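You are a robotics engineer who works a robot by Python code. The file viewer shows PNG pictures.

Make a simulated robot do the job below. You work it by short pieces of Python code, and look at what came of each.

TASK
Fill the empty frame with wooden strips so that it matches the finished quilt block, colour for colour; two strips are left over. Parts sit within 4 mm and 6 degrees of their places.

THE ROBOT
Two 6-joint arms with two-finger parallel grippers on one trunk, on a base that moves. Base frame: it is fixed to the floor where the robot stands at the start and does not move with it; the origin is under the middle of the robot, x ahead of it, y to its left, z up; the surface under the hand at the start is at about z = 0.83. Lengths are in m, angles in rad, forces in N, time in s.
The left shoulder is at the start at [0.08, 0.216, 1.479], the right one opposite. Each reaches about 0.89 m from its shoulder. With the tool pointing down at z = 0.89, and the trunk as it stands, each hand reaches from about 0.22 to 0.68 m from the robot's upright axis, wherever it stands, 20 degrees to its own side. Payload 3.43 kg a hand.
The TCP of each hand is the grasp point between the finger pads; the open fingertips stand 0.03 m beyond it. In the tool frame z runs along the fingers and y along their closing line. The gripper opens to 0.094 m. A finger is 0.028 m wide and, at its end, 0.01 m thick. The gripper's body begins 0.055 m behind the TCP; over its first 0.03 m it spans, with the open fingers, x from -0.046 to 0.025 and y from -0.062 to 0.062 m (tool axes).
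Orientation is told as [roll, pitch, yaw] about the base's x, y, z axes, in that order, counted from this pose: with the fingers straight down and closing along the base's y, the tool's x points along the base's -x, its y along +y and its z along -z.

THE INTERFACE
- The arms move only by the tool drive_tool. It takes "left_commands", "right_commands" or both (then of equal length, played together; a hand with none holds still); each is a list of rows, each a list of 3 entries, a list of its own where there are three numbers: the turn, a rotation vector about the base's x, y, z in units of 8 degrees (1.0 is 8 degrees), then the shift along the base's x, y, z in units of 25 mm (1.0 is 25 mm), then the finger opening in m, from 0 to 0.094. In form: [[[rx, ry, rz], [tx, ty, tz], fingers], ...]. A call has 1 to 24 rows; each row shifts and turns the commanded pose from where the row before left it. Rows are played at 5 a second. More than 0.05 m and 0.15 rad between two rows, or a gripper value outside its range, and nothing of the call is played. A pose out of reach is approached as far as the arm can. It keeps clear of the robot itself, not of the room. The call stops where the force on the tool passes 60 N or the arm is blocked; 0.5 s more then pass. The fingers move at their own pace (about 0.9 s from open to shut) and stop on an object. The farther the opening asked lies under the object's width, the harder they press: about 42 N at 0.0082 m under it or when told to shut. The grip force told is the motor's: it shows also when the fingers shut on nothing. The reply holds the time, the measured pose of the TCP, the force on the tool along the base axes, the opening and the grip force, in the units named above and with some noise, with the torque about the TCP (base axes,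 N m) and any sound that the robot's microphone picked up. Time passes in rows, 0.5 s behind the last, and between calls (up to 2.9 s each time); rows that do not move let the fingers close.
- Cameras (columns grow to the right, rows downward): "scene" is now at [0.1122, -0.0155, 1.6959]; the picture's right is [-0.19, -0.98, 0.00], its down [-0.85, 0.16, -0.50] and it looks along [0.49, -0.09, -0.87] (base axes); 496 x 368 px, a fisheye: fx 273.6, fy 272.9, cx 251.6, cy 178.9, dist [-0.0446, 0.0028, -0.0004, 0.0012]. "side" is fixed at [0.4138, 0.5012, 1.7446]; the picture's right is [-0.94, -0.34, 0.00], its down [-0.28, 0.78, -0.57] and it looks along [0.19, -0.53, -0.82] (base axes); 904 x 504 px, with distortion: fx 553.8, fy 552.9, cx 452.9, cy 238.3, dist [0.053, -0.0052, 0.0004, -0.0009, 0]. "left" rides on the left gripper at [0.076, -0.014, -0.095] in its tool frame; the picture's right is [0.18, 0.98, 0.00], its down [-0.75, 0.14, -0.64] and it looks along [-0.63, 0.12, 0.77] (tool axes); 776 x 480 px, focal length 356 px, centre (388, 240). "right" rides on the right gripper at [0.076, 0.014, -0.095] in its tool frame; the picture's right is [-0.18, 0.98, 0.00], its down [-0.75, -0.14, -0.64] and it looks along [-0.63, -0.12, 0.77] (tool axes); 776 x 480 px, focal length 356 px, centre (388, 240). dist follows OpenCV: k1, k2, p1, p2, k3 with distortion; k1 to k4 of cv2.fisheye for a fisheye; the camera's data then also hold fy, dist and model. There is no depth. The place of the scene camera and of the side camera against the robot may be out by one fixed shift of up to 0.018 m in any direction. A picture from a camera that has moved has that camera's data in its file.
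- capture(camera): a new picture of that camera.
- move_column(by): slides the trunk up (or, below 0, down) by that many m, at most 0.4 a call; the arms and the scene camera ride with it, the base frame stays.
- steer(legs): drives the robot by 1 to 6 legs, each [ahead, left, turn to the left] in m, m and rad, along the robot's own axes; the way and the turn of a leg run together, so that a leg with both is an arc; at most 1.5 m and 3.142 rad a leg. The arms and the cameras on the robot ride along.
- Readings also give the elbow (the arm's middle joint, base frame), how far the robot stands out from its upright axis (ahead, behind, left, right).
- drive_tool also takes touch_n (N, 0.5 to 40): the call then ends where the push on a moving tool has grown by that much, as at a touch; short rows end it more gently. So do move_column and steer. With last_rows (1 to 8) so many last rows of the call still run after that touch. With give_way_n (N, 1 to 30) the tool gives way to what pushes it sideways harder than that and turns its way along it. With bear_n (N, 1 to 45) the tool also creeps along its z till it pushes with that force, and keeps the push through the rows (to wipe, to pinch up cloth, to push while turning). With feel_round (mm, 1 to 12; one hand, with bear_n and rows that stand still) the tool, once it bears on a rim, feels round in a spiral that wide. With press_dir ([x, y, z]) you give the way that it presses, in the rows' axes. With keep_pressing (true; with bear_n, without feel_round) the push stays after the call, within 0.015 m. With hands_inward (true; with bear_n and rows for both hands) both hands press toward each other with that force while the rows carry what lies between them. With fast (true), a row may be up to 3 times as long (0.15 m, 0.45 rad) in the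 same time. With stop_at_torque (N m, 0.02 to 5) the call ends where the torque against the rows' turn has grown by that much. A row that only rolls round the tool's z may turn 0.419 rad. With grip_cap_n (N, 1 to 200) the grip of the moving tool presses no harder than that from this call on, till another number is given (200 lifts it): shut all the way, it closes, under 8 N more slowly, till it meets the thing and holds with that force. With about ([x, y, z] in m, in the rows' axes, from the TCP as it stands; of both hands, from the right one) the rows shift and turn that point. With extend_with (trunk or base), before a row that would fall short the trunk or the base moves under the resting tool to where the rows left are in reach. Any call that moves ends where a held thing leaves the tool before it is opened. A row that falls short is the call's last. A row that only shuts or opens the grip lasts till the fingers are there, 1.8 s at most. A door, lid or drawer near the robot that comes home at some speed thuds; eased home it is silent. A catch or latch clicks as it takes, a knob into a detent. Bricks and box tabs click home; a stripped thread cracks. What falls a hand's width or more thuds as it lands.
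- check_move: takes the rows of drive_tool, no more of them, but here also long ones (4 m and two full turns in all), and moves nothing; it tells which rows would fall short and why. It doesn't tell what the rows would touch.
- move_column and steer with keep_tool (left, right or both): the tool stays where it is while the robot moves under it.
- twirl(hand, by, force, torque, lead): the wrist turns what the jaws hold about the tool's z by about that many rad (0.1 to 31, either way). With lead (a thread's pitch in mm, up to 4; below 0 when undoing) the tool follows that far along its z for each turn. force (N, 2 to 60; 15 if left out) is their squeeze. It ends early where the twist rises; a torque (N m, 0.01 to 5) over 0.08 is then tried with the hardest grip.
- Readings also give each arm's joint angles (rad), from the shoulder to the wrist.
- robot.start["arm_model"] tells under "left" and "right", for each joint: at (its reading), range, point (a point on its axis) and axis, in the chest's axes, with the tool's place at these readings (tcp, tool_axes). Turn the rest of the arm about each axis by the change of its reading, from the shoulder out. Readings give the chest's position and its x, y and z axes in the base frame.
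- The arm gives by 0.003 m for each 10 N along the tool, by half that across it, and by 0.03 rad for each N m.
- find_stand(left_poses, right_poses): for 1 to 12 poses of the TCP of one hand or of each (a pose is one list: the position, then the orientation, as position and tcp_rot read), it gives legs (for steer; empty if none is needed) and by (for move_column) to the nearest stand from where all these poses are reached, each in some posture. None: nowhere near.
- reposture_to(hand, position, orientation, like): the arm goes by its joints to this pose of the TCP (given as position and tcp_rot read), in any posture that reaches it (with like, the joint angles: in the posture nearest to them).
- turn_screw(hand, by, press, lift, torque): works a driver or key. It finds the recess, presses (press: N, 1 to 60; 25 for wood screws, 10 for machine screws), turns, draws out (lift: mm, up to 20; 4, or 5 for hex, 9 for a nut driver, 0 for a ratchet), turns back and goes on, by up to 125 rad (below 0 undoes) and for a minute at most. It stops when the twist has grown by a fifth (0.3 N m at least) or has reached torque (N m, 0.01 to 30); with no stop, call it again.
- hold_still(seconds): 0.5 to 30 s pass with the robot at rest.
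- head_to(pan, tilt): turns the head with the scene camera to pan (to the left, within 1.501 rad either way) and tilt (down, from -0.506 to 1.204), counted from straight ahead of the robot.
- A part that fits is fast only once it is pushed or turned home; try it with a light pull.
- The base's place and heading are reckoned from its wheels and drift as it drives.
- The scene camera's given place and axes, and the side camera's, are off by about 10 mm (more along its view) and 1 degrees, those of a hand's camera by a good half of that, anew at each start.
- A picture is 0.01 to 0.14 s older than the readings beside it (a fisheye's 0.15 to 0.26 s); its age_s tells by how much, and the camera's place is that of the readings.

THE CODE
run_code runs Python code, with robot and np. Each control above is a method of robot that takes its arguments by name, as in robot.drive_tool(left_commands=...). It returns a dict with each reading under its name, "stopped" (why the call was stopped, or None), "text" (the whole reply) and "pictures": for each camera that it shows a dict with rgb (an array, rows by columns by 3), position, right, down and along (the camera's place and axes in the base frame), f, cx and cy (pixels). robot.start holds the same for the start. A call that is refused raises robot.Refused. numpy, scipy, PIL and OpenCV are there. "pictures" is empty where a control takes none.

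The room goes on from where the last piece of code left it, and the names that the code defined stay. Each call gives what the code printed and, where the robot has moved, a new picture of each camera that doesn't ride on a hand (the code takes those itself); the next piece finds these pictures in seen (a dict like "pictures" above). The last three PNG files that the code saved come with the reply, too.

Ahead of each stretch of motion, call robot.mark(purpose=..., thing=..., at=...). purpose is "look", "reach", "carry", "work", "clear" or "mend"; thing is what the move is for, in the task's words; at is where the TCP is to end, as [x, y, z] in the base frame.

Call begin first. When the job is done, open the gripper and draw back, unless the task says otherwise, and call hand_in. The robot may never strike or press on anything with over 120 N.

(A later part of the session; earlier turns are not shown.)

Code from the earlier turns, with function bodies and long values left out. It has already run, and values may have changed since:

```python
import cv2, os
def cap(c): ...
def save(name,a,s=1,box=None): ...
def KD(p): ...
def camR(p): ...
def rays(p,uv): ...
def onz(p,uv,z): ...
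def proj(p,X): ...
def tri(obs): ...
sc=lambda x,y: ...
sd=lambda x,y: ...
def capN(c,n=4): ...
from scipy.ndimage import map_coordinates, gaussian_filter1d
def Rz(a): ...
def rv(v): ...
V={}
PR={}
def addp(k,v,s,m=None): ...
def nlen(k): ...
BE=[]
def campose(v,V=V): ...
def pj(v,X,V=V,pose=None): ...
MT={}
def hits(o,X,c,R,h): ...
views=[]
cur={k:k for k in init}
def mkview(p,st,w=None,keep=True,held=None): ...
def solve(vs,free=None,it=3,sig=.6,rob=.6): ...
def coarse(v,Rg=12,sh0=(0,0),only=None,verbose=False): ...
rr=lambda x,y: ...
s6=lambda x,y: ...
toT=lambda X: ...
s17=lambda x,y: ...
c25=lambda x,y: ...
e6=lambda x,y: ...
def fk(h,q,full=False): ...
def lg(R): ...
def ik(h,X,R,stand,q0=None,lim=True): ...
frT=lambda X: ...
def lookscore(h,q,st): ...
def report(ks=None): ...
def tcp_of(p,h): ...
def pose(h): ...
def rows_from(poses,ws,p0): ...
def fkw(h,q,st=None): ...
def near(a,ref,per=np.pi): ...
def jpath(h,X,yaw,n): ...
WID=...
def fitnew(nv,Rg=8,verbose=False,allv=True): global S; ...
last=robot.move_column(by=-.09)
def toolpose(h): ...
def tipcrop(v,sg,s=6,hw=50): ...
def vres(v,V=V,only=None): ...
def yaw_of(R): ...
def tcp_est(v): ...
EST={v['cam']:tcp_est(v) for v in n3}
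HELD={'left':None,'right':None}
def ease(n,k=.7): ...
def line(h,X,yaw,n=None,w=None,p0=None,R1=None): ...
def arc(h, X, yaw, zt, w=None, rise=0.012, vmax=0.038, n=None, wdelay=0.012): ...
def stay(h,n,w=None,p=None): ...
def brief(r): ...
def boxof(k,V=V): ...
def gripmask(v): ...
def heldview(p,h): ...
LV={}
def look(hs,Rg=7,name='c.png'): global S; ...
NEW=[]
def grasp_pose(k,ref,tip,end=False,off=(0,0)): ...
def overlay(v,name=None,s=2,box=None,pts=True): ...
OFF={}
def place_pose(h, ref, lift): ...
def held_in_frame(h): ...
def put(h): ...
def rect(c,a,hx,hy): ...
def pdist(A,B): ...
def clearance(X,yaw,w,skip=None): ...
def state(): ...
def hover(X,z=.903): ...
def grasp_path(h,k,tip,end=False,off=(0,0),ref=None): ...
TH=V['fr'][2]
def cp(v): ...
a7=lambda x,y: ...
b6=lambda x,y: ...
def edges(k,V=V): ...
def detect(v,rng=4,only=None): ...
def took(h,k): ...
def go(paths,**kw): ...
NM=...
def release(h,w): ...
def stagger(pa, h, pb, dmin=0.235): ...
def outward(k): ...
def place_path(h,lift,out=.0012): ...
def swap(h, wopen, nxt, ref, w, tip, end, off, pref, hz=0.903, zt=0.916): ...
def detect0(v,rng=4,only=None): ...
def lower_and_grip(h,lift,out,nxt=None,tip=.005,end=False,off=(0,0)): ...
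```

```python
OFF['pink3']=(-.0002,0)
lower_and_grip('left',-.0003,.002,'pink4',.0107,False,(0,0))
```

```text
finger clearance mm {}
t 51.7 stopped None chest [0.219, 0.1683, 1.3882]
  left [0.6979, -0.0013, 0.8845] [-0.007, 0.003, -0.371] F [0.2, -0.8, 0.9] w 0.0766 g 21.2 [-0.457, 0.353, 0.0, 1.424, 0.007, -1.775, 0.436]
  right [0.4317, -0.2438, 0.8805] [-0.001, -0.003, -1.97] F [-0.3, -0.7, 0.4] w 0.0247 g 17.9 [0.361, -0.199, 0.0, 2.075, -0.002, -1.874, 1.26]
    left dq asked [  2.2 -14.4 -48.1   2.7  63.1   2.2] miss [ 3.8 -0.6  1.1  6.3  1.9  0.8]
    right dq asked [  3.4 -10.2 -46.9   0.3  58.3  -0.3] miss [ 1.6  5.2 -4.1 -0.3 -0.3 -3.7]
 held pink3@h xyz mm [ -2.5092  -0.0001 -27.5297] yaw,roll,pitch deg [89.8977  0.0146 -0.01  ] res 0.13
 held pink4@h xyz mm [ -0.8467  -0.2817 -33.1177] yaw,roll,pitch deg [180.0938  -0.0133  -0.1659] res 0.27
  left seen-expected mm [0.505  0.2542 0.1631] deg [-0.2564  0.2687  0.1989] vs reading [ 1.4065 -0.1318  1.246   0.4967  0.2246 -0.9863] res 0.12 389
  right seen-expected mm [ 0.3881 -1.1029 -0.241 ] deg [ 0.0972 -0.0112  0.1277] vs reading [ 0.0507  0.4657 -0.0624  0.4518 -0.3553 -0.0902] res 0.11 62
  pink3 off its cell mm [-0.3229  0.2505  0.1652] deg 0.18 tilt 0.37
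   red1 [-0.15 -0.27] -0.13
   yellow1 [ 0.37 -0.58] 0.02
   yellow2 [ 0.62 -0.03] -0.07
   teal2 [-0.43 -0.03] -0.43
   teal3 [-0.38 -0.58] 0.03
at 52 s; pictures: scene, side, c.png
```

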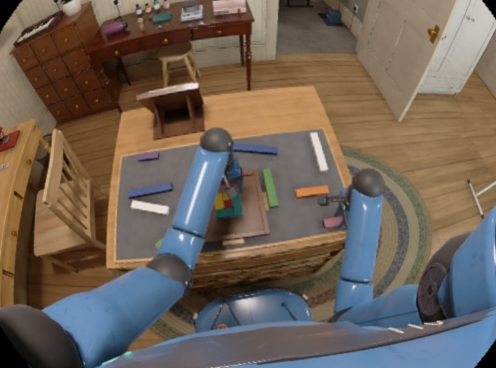

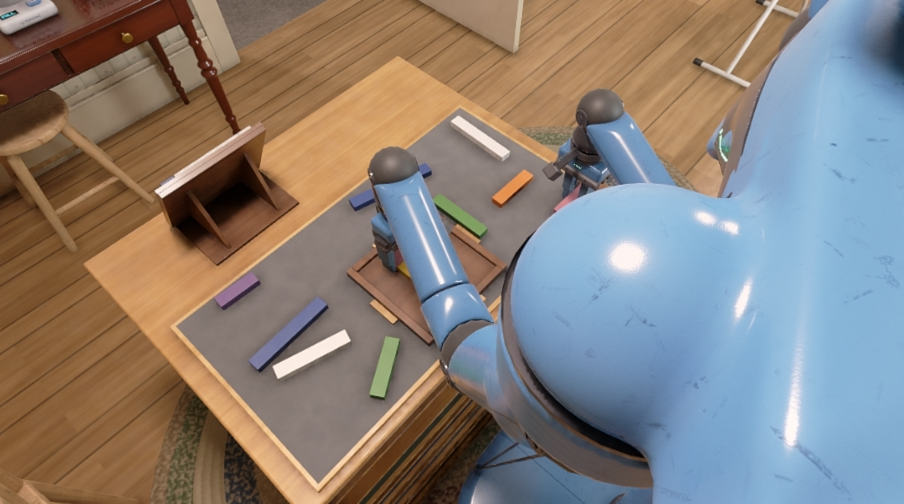

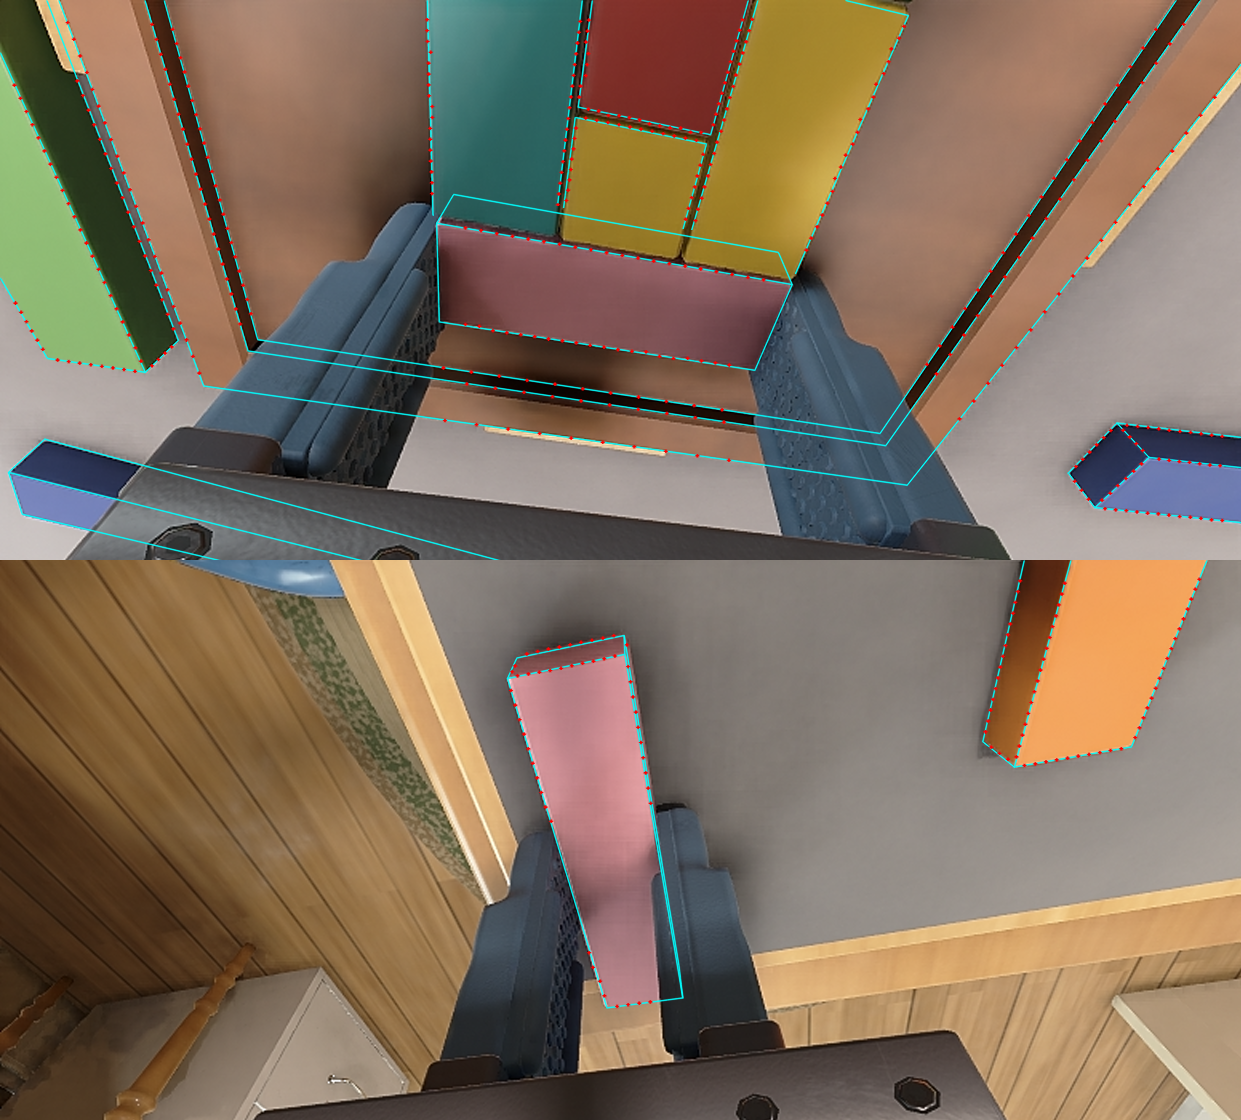

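```python
def reach(h,wopen,nxt,ref,w,tip,off=(0,0),hz=.898,zt=.914):
    X,y=grasp_pose(nxt,ref,tip,False,off);clearance(X,y,w,nxt);print(toT(X),np.degrees(y-TH))
    if HELD[h]: release(h,wopen)
    robot.mark(purpose='reach',thing=NM[nxt],at=X.tolist())
    go({h:arc(h,hover(X,hz),y,zt,w=w,wdelay=.02)});look([h]);state()
# fingers must be above the pink strip before they narrow
_arc=arc
def arc(h,X,yaw,zt,w=None,**kw):
    p=_arc(h,X,yaw,zt,w=w,**kw)
    if w is not None and w<WID[h]:
        i=next(i for i,q in enumerate(p) if q[0][2]>.905);p=[(q[0],q[1],WID[h] if j<=i else w) for j,q in enumerate(p)]
    return p
reach('left',.087,'green4',TH-1.,.04,.011)
```

```text
finger clearance mm {}
[-0.078   0.1821  0.881 ] -58.526873764784916
  pink3 off its cell mm [-0.3229  0.2505  0.1652] deg 0.18 tilt 0.37
t 52.7 stopped None chest [0.2189, 0.1685, 1.3882]
  left [0.698, -0.0013, 0.8842] [-0.007, 0.003, -0.371] F [0.5, -0.3, 0.1] w 0.0866 g 0.0 [-0.457, 0.354, 0.0, 1.422, 0.007, -1.775, 0.436]
  right [0.4317, -0.2438, 0.8805] [-0.001, -0.003, -1.97] F [-0.2, 0.6, 0.4] w 0.0246 g 20.3 [0.361, -0.197, 0.0, 2.073, -0.002, -1.876, 1.26]
t 55.4 stopped None chest [0.2189, 0.1685, 1.3882]
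  left [0.6393, 0.2151, 0.8983] [0.005, -0.009, -1.394] F [0.8, -0.1, -0.3] w 0.0397 g 0.1 [-0.089, -0.131, 0.0, 2.063, 0.003, -1.925, -0.956]
  right [0.4316, -0.2437, 0.8805] [-0.001, -0.003, -1.97] F [-0.4, 0.2, 0.3] w 0.0246 g 21.1 [0.361, -0.199, 0.0, 2.073, -0.002, -1.876, 1.26]
    left dq asked [  365.1  -477.    636.1    -6.7  -159.1 -1392.5] miss [ 2.9 -8.   4.9  2.7  9.1  0.5]
  left seen-expected mm [-1.2677  0.7937 -0.3303] deg [-0.379  -0.2912  0.0373] vs reading [ 0.4148  0.6078 -1.5122  0.9459  0.5495 -0.994 ] res 0.15 213
   red1 [-0.14 -0.27] -0.13
   yellow1 [ 0.36 -0.58] 0.02
   yellow2 [ 0.62 -0.01] -0.07
   teal2 [-0.43 -0.03] -0.43
   teal3 [-0.39 -0.57] 0.02
   pink3 [-0.29  0.25] 0.17
at 55 s; pictures: scene, side, c.png
```

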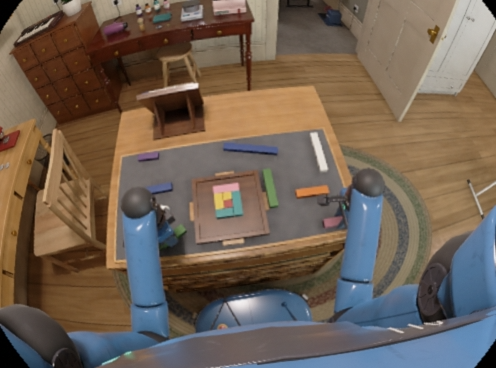

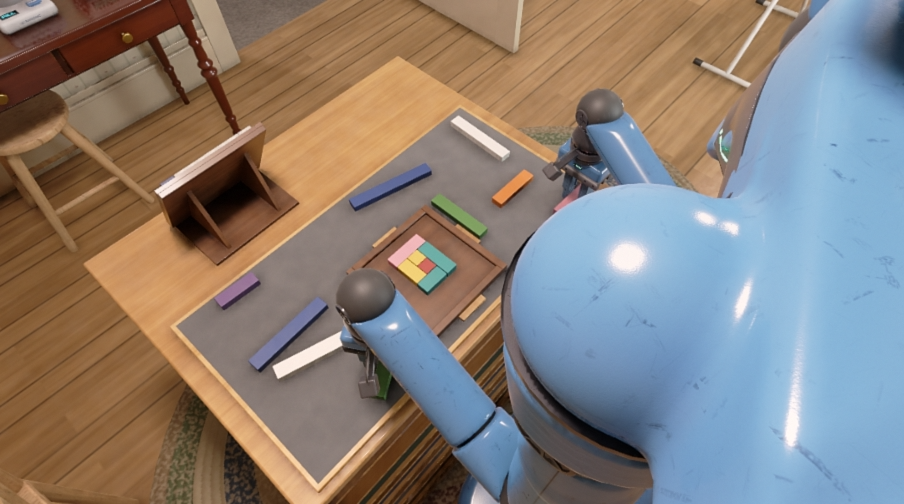

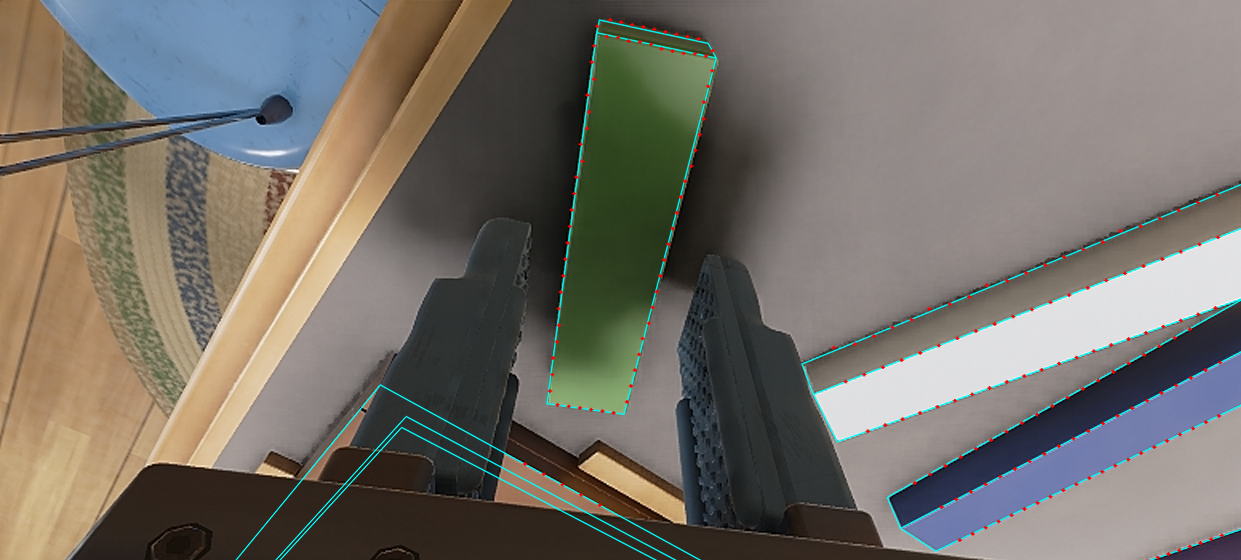

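```python
def grip(h,k,tip,off=(0,0)):
    g=grasp_path(h,k,tip,False,off);robot.mark(purpose='reach',thing=NM[k],at=g[-1][0].tolist())
    go({h:g});took(h,k);assert abs(last[h+'_grip_width']-.0246)<.0015;look([h],Rg=6,name='b.png')
def carry(h,ref,zt=.918):
    X,y=place_pose(h,ref,.020);robot.mark(purpose='carry',thing=NM[HELD[h]],at=place_pose(h,y,.005)[0].tolist())
    go({h:arc(h,X,y,zt,rise=.02)});look([h]);held_in_frame(h);state()
grip('left','green4',.011)
OFF['green4']=(-.0015,0);carry('left',TH-1.57)
```

```text
finger clearance mm {}
t 57.1 stopped None chest [0.2189, 0.1685, 1.3882]
  left [0.6405, 0.2142, 0.8805] [-0.002, -0.004, -1.395] F [0.2, 0.0, 0.0] w 0.0247 g 21.6 [-0.091, -0.133, 0.0, 2.011, 0.003, -1.878, -0.955]
  right [0.4318, -0.2438, 0.8805] [-0.001, -0.003, -1.97] F [0.7, 0.0, 1.3] w 0.0246 g 20.8 [0.361, -0.199, 0.0, 2.073, -0.002, -1.876, 1.26]
    left dq asked [ -3.4  -2.3 -50.7  -4.1  45.5   2.2] miss [ 1.4  0.3 -1.3  4.1  1.5 -1.2]
 held green4@h xyz mm [  0.4839   0.0218 -33.0683] yaw,roll,pitch deg [0.1831 0.0161 0.1028] res 0.61
  left seen-expected mm [-0.0191  0.4295 -0.6183] deg [-0.0459  0.1902 -0.0214] vs reading [ 0.1703 -0.0157 -0.5195  0.6014 -0.8682  0.5819] res 0.13 133
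t 59.4 stopped None chest [0.219, 0.1685, 1.3882]
  left [0.6037, 0.0495, 0.9103] [0.0, 0.002, -1.947] F [0.2, 0.6, 0.1] w 0.0247 g 21.0 [-0.55, 0.093, 0.0, 1.861, -0.002, -1.955, -1.051]
  right [0.4318, -0.2439, 0.8805] [-0.001, -0.003, -1.97] F [0.1, -0.2, 1.9] w 0.0246 g 21.1 [0.361, -0.197, 0.0, 2.073, -0.002, -1.876, 1.26]
    left dq asked [-459.8  221.2 -145.3   -2.1  -73.3  -94. ] miss [ 0.8  4.8 -4.7 -2.9 -3.7 -2. ]
 held green4@h xyz mm [  0.6322   0.074  -33.3787] yaw,roll,pitch deg [0.1965 0.0087 0.0192] res 0.13
  left seen-expected mm [ 1.7895 -0.5521  0.3155] deg [ 0.2072 -0.1246  0.009 ] vs reading [ 0.0368  0.3813 -0.6305  1.7782  0.2014  0.2004] res 0.1 342
  green4 off its cell mm [ 0.5562  0.0964 19.8666] deg 0.02 tilt 0.26
   red1 [-0.13 -0.27] -0.12
   yellow1 [ 0.32 -0.56] 0.04
   yellow2 [ 0.57 -0.01] -0.05
   teal2 [-0.44 -0.07] -0.42
   teal3 [-0.43 -0.58] 0.07
   pink3 [-0.44  0.4 ] 0.12
at 59 s; pictures: scene, side, b.png, c.png
```

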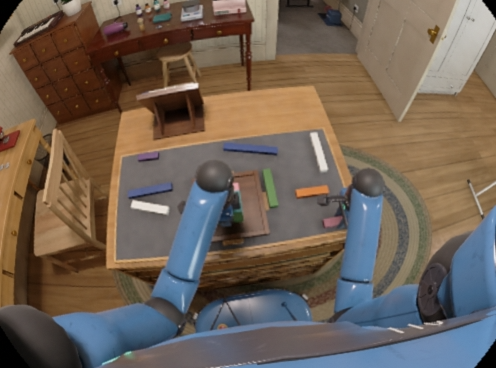

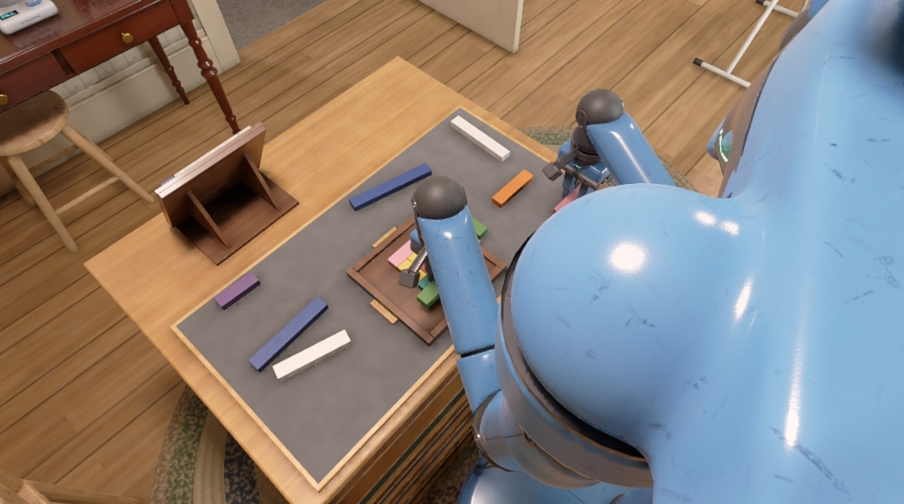

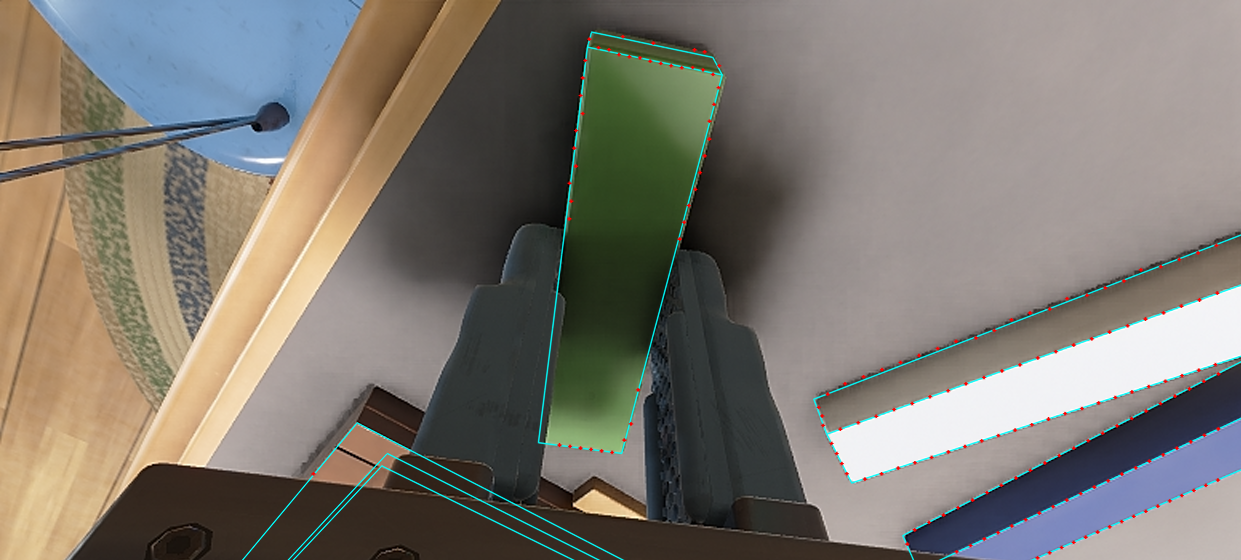

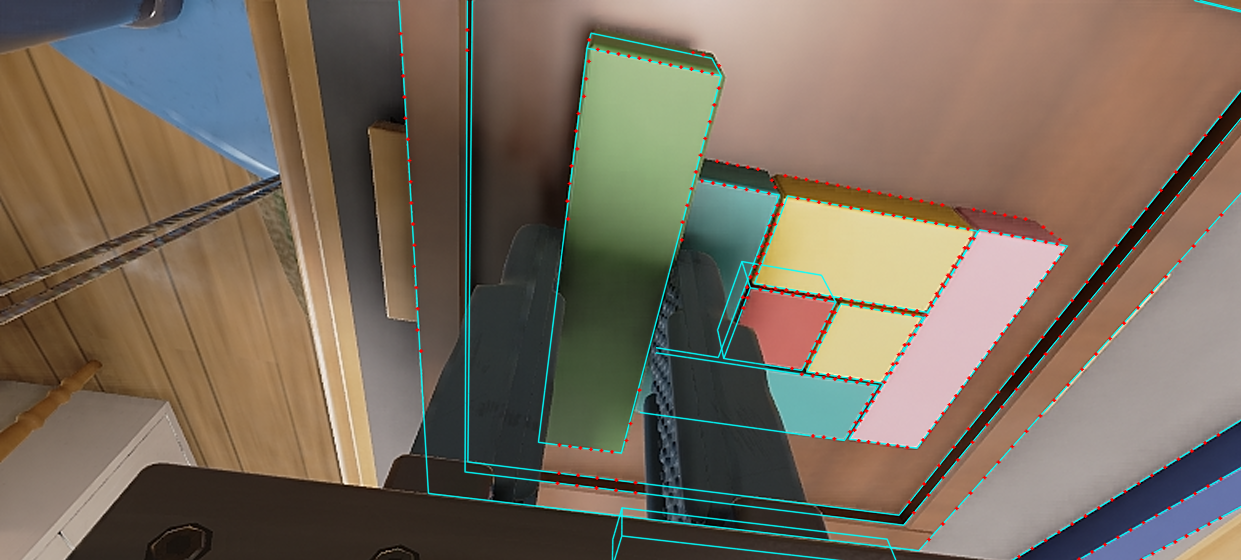

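```python
def depth(h): return V[HELD[h]+'@h'][3]-2+V['dim'][2]/2+.03
OFF['green4']=(0,0);print(depth('left'))
lower_and_grip('left',depth('left')+.001,.002)
```

```text
0.004120679037503478
t 60.4 stopped None chest [0.2188, 0.1685, 1.3883]
  left [0.6032, 0.0479, 0.8973] [0.002, 0.002, -1.945] F [-1.9, 1.5, 4.8] w 0.0247 g 20.9 [-0.552, 0.08, 0.0, 1.834, -0.002, -1.915, -1.047]
  right [0.4318, -0.2439, 0.8805] [-0.001, -0.003, -1.97] F [1.0, -1.1, 0.7] w 0.0246 g 21.1 [0.361, -0.199, 0.0, 2.073, -0.002, -1.874, 1.26]
    left dq asked [  1.5 -12.  -32.9   4.2  46.4  -0.2] miss [-3.5 -1.   5.9 -4.2 -6.4  4.2]
 held green4@h xyz mm [  0.5912   0.3716 -33.4834] yaw,roll,pitch deg [ 0.0993 -0.0106 -0.1226] res 0.16
  left seen-expected mm [-1.0961  0.1097  1.9233] deg [ 0.1391 -0.086   0.0678] vs reading [ 1.6107  1.6439 -1.786  -0.3057 -0.0622 -0.324 ] res 0.11 352
  green4 off its cell mm [-0.8024 -0.2093  6.9588] deg -0.02 tilt 0.04
   red1 [-0.13 -0.27] -0.09
   yellow1 [ 0.26 -0.54] 0.07
   yellow2 [ 0.49 -0.01] -0.02
   teal2 [-0.46 -0.1 ] -0.42
   teal3 [-0.45 -0.57] 0.1
   pink3 [-0.41  0.42] 0.17
at 60 s; pictures: scene, side, c.png
```

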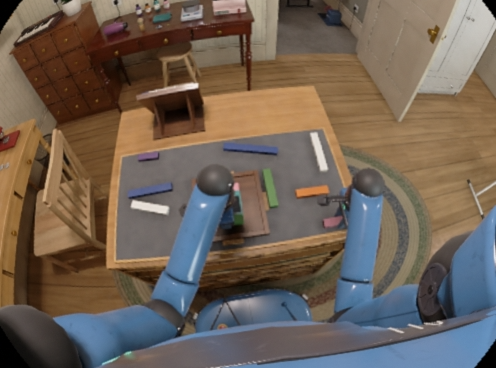

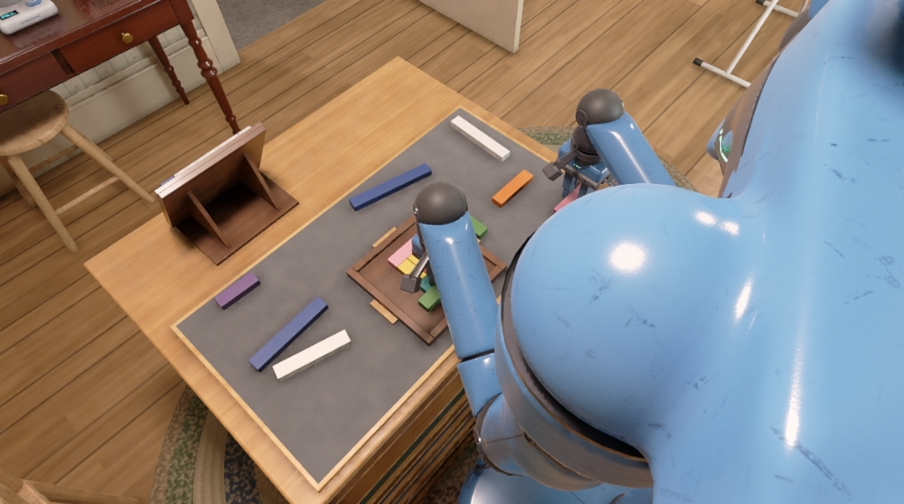

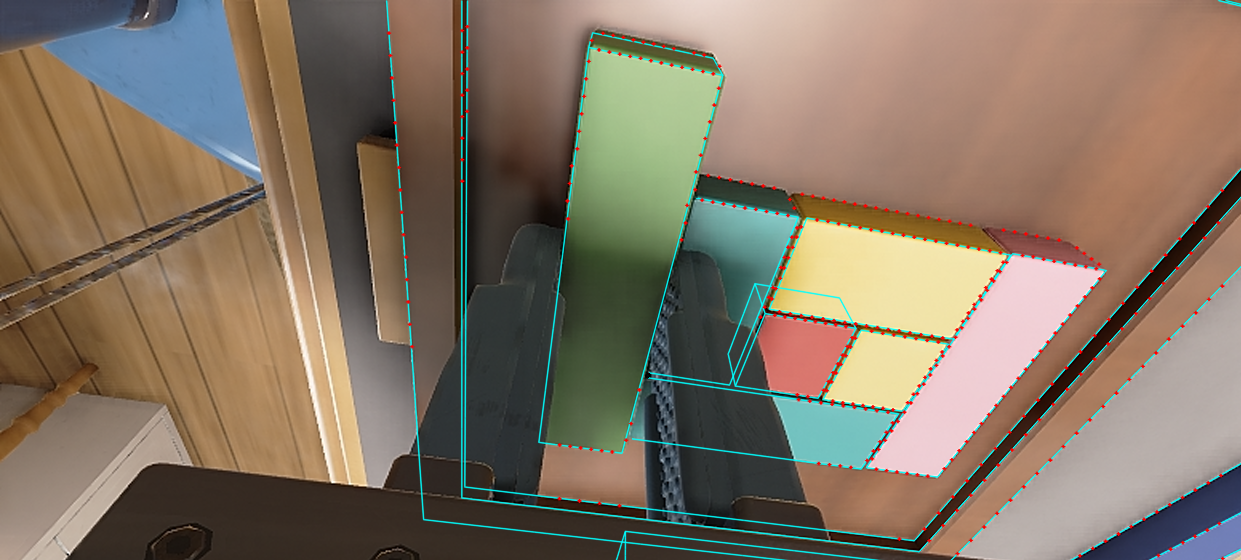

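```python
def nudge(h,d,n=1,dyaw=0,w=None):
    x,R=EST[h];d=Rz(TH)@np.array(d,float)
    go({h:[(x+d*(i+1)/n,Rz(dyaw*(i+1)/n)@R,WID[h] if w is None else w) for i in range(n)]},check=False)
print(last['left_ft_torque'])
nudge('left',[0,0,.0022]);look(['left'],Rg=6);held_in_frame('left');state();print(last['left_ft_torque'])
a=LV['left']['p']['rgb'];save('a.png',(255*(a/255.)**.6).astype(np.uint8),6,(290,110,490,300))
```

```text
[-0.03, -0.01, -0.08]
t 60.9 stopped None chest [0.2191, 0.1684, 1.3881]
  left [0.6033, 0.0479, 0.8977] [0.0, 0.002, -1.945] F [-0.2, -0.4, 0.9] w 0.0247 g 21.2 [-0.552, 0.08, 0.0, 1.836, -0.002, -1.916, -1.047]
  right [0.4316, -0.2437, 0.8804] [-0.003, -0.003, -1.97] F [-0.6, 0.8, 0.0] w 0.0246 g 20.7 [0.361, -0.199, 0.0, 2.075, -0.002, -1.876, 1.26]
    left dq asked [ 0.   1.4  5.4 -0.  -6.8 -0. ] miss [-0.  -1.4 -3.4  0.   5.8  0. ]
 held green4@h xyz mm [  0.6574   0.3118 -33.6261] yaw,roll,pitch deg [ 0.0118 -0.0142 -0.1343] res 0.19
  left seen-expected mm [ 0.1231  0.043  -1.7117] deg [ 0.0005 -0.012   0.019 ] vs reading [ 1.1237  1.1433 -1.5822 -0.2645 -0.0646 -0.3025] res 0.12 353
  green4 off its cell mm [-0.8034 -0.2184  7.32  ] deg -0.09 tilt 0.04
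   red1 [-0.13 -0.27] -0.05
   yellow1 [ 0.2  -0.53] 0.08
   yellow2 [ 0.41 -0.01] -0.0
   teal2 [-0.48 -0.12] -0.42
   teal3 [-0.46 -0.56] 0.11
   pink3 [-0.4   0.43] 0.16
[-0.01, -0.05, -0.01]
at 61 s; pictures: scene, side, c.png, a.png
```

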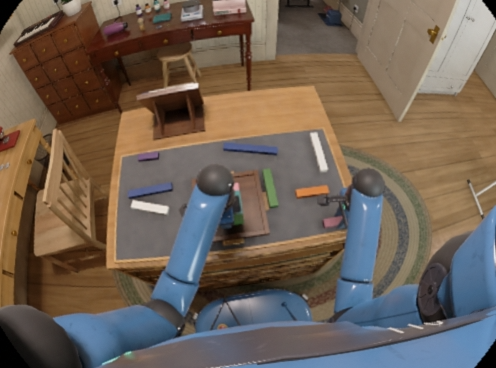

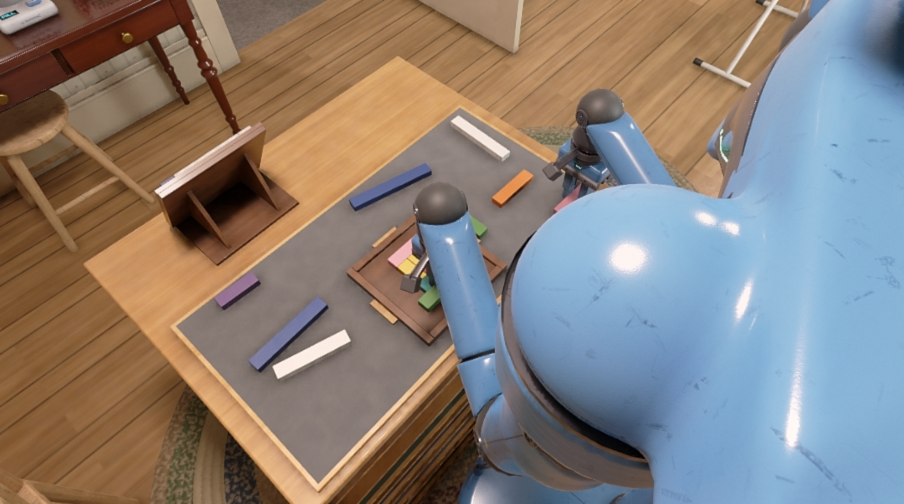

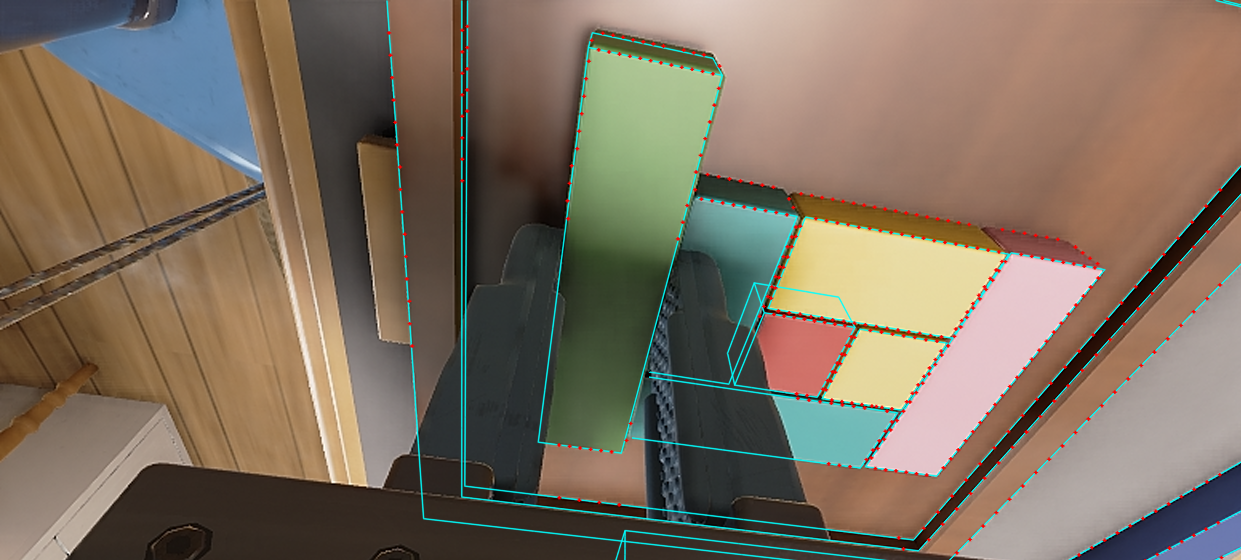

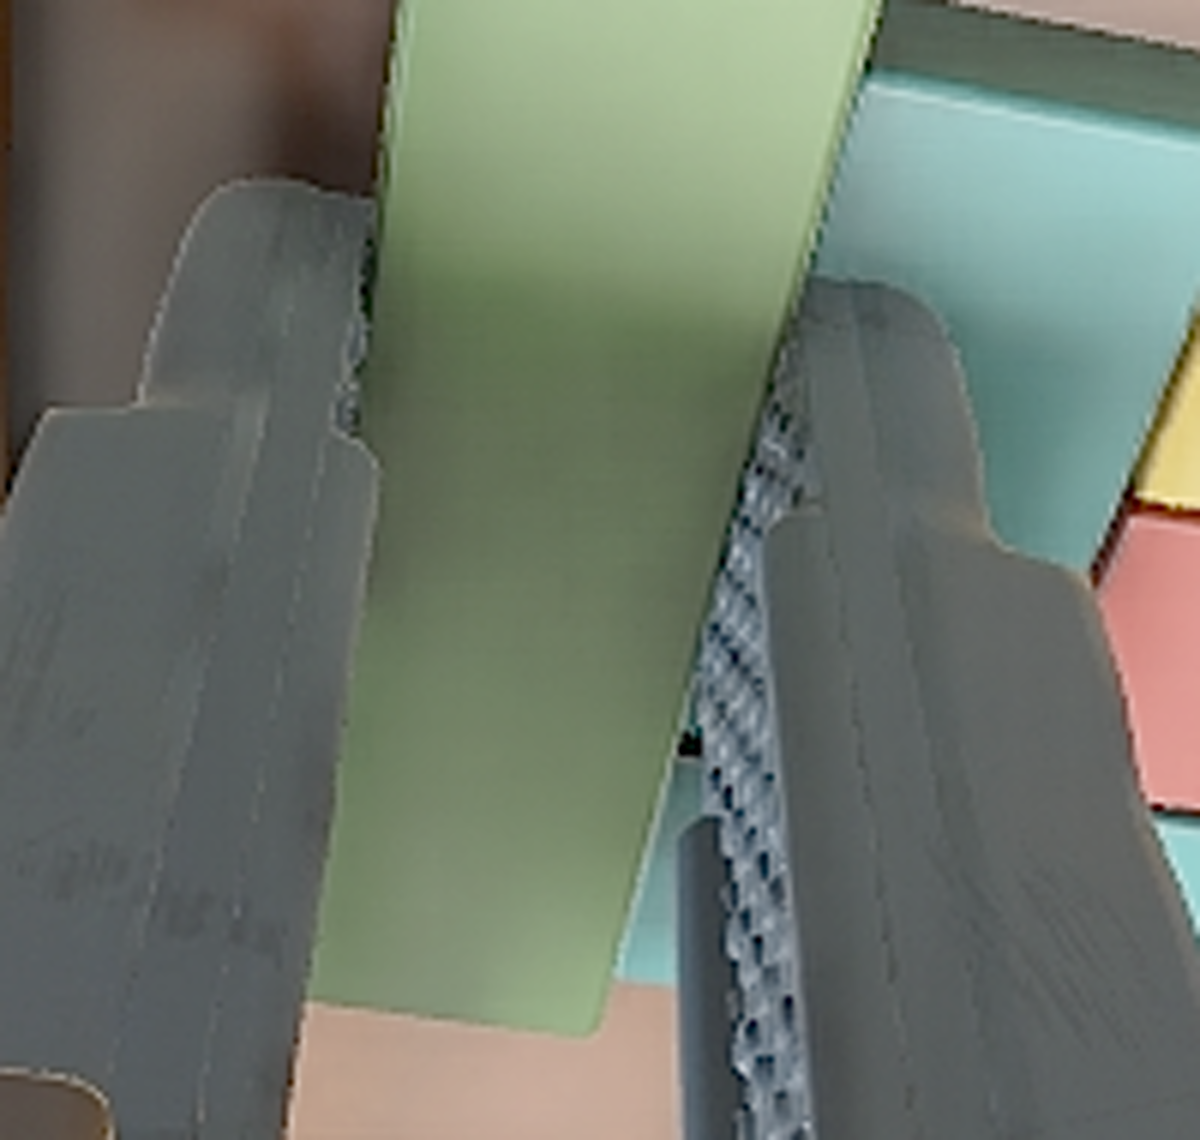

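```python
def rekey(s=.0005):
    rekey.n+=1;NEW[:]=[]
    for k,q in list(cur.items()):
        if '@f' in q: nk='%s@f%d'%(k,rekey.n);addp(nk,V[q],[s,s,s*10]);cur[k]=nk;NEW.append(nk)
rekey.n=0
rekey();nudge('left',[.001,0,.0003]);look(['left'],Rg=5);held_in_frame('left');state()
```

```text
t 61.3 stopped None chest [0.2188, 0.1685, 1.3882]
  left [0.603, 0.0493, 0.8997] [0.0, 0.002, -1.945] F [0.3, 0.2, 0.3] w 0.0247 g 21.3 [-0.552, 0.086, 0.0, 1.833, -0.002, -1.918, -1.047]
  right [0.4317, -0.2438, 0.8805] [-0.001, -0.003, -1.97] F [-0.3, -0.5, 0.9] w 0.0246 g 21.0 [0.361, -0.199, 0.0, 2.073, -0.002, -1.876, 1.26]
    left dq asked [ 1.3  2.5 -2.1 -0.  -0.4 -1.3] miss [-1.3  3.5 -0.9  0.  -1.6  1.3]
 held green4@h xyz mm [  0.6939   0.4057 -33.6841] yaw,roll,pitch deg [-0.001  -0.0181 -0.1238] res 0.18
  left seen-expected mm [-0.3197 -0.2177  0.2324] deg [ 0.0476 -0.0523  0.0195] vs reading [-0.724  -1.4386 -0.5323  1.1595 -0.3133 -0.4927] res 0.08 356
  green4 off its cell mm [ 0.112  -0.5819  7.773 ] deg -0.08 tilt 0.12
   red1 [-0.11 -0.28] -0.04
   yellow1 [-0.2  -0.48] 0.08
   yellow2 [-0.13 -0.09] 0.06
   teal2 [ 0.14 -0.19] -0.31
   teal3 [-0.32 -0.6 ] 0.13
   pink3 [-0.54  0.38] 0.16
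at 61 s; pictures: scene, side, c.png
```

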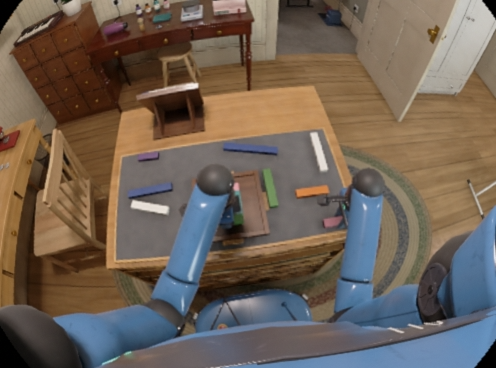

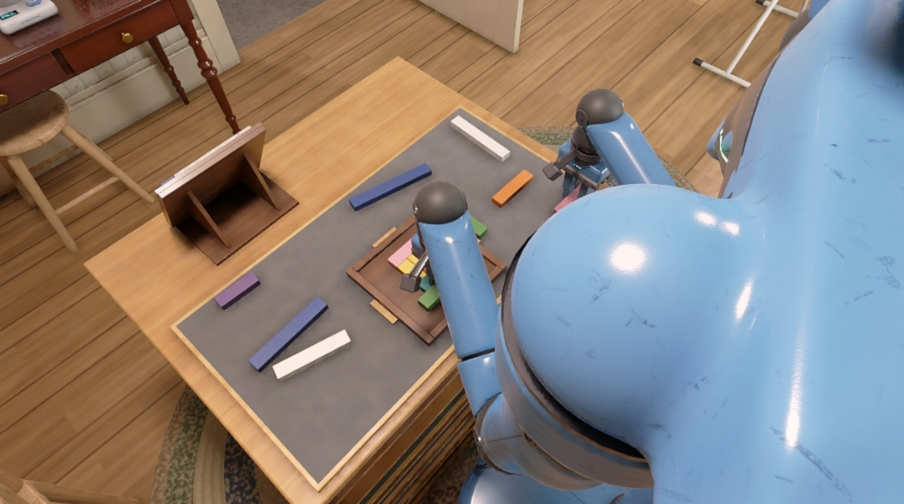

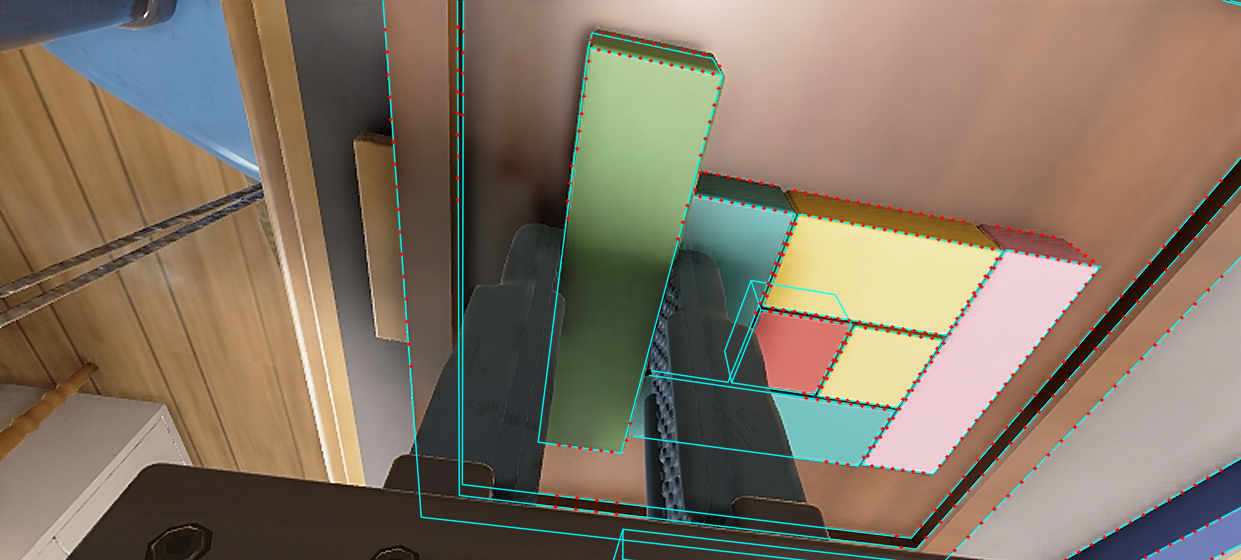

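```python
release('left',.028);look(['left'],Rg=6);state()
```

```text
green4 off its cell mm [ 0.112  -0.5819  7.773 ] deg -0.08 tilt 0.12
t 62.2 stopped None chest [0.2189, 0.1684, 1.3882]
  left [0.6041, 0.0489, 0.8989] [-0.001, -0.003, -1.951] F [-0.3, 0.3, 0.5] w 0.0277 g 0.0 [-0.546, 0.084, 0.0, 1.833, 0.003, -1.915, -1.058]
  right [0.4317, -0.2438, 0.8805] [-0.001, -0.003, -1.97] F [-0.2, -0.7, 0.6] w 0.0246 g 20.1 [0.361, -0.199, 0.0, 2.073, -0.002, -1.876, 1.26]
  left seen-expected mm [ 0.588   0.6296 -0.7593] deg [-0.3165  0.2409 -0.3327] vs reading [-1.0448 -1.3556  0.0623  0.3215 -0.1815  0.8947] res 0.11 427
   red1 [-0.08 -0.28] -0.02
   yellow1 [-0.16 -0.48] 0.08
   yellow2 [-0.01 -0.07] 0.02
   teal2 [ 0.28 -0.12] -0.33
   teal3 [-0.19 -0.57] 0.08
   pink3 [-0.44  0.39] 0.1
   green4 [ 0.05 -0.47] -1.11
at 62 s; pictures: scene, side, c.png
```

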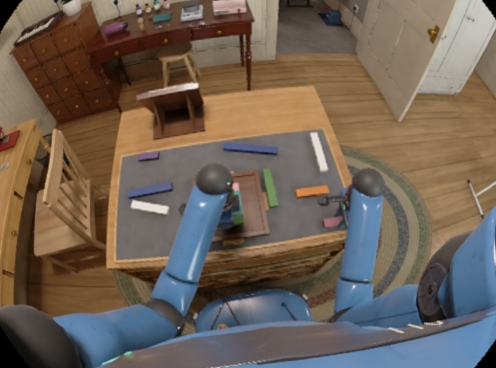

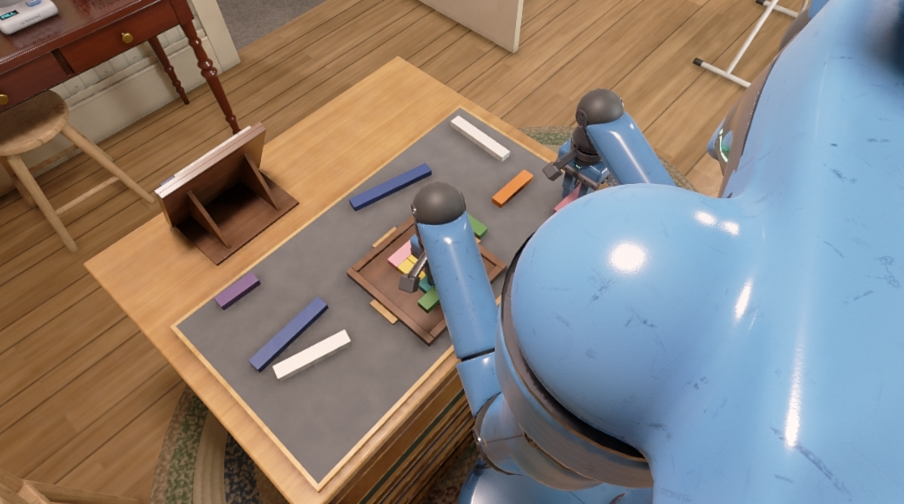

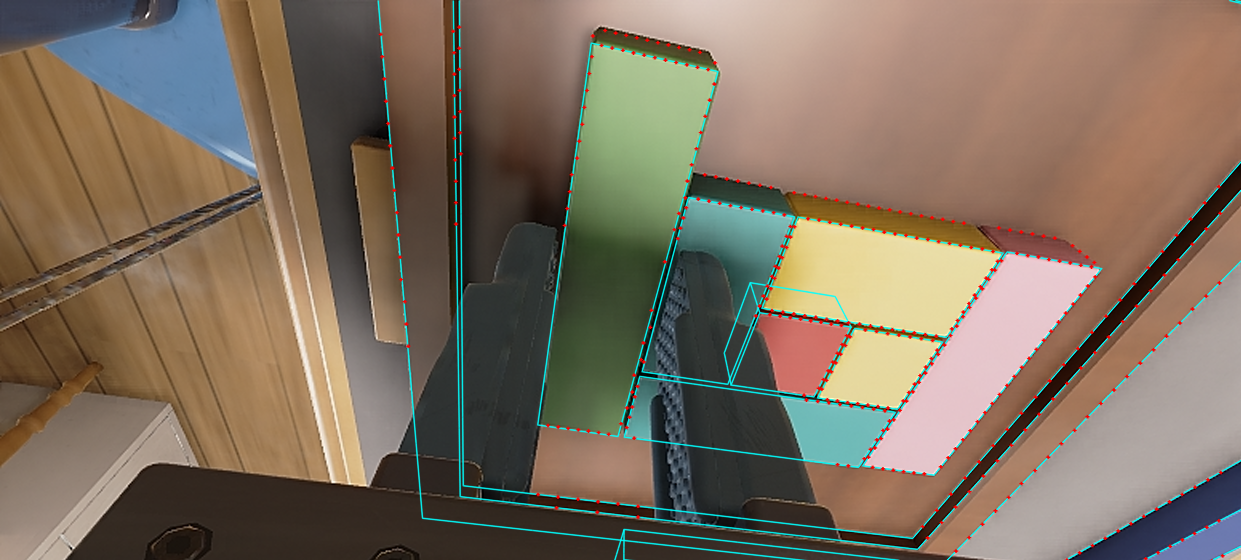

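```python
def go0(paths,check=True,**kw):
    global last
    n=max(len(p) for p in paths.values());args={};assert n<=24,n
    for h in paths:
        paths[h]=paths[h]+[paths[h][-1]]*(n-len(paths[h]))
        args[h+'_commands']=rows_from([q[:2] for q in paths[h]],[q[2] for q in paths[h]],EST[h])
    pp={h:np.array([q[0] for q in paths[h]]) if h in paths else EST[h][0][None] for h in MT}
    dmin=np.linalg.norm((pp['left']-pp['right'])[:,:2],axis=1).min();assert dmin>.18,('hands close',dmin)
    if check:
        c=robot.check_move(**args)['text'];assert c=='every row is in reach',c
    last=robot.drive_tool(**args,**kw);brief(last)
    for h in paths: EST[h]=paths[h][-1][:2];WID[h]=paths[h][-1][2]
    if last['stopped']:
        for h in paths: EST[h]=pose(h)
        if 'touch_n' not in kw: raise RuntimeError(last['stopped'])
def swap(h,wopen,nxt,ref,w,tip,end,off,pref,hz=.899,zt=.914):
    o='left' if h=='right' else 'right'
    X,y=grasp_pose(nxt,ref,tip,end,off);clearance(X,y,w,nxt);Xo,yo=place_pose(o,pref,.020);print(toT(X),toT(Xo),np.degrees([y-TH,yo-TH]))
    if HELD[h]: release(h,wopen)
    pa=arc(h,hover(X,hz),y,zt,w=w,wdelay=.005);pb=stagger(pa,o,arc(o,Xo,yo,.917,rise=.02),.26)
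    robot.mark(purpose='carry',thing=NM[HELD[o]],at=place_pose(o,yo,.006)[0].tolist())
    go({h:pa,o:pb});look(['left','right']);held_in_frame(o);state()
OFF['pink4']=(.002,.002)
swap('left',None,'white5',TH-1.7,.04,.013,False,(0,0),TH)
```

```text
finger clearance mm {}
[0.028  0.2485 0.8832] [0.016  0.0544 0.9107] [-107.3518   -0.1091]
  delay 0 min distance 0.194
t 65.8 stopped None chest [0.2189, 0.1683, 1.3882]
  left [0.7627, 0.2373, 0.9] [0.004, -0.005, -2.245] F [0.2, 0.1, -0.8] w 0.0397 g 0.0 [0.087, 0.169, 0.0, 1.726, 0.003, -1.895, -1.983]
  right [0.681, 0.0614, 0.9124] [0.005, 0.001, -0.375] F [0.0, -0.1, -0.2] w 0.0246 g 21.0 [-0.607, 0.358, 0.0, 1.503, 0.007, -1.857, 0.637]
    left dq asked [ 633.    86.4 -107.1   -3.    19.9 -929.4] miss [-0.  -1.4  0.1  3.   0.1  4.4]
    right dq asked [-972.2  555.2 -574.9   -1.2   20.8 -621.8] miss [ 4.2  1.8  4.9 10.2 -1.8 -1.2]
 held pink4@h xyz mm [ -1.1305  -0.2134 -32.9797] yaw,roll,pitch deg [180.2736   0.0051  -0.0207] res 0.31
  left seen-expected mm [ 0.2307 -0.7216  0.2897] deg [-0.2042 -0.0244  0.1779] vs reading [-0.1591 -0.6913  0.6602 -0.5017  0.919  -0.3512] res 0.45 106
  right seen-expected mm [-1.4742  0.2921  0.4898] deg [0.4268 0.0627 0.0602] vs reading [ 0.7622 -0.815   0.1036 -0.0152  0.1645 -0.5074] res 0.14 539
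  pink4 off its cell mm [ 0.1095  2.0639 20.6328] deg 0.24 tilt 0.44
   red1 [-0.07 -0.3 ] 0.01
   yellow1 [-0.17 -0.54] 0.08
   yellow2 [-0.   -0.13] 0.02
   teal2 [ 0.2  -0.09] -0.56
   teal3 [-0.2  -0.66] 0.13
   pink3 [-0.43  0.34] 0.07
   green4 [0.32 0.07] -0.79
at 66 s; pictures: scene, side, c.png
```

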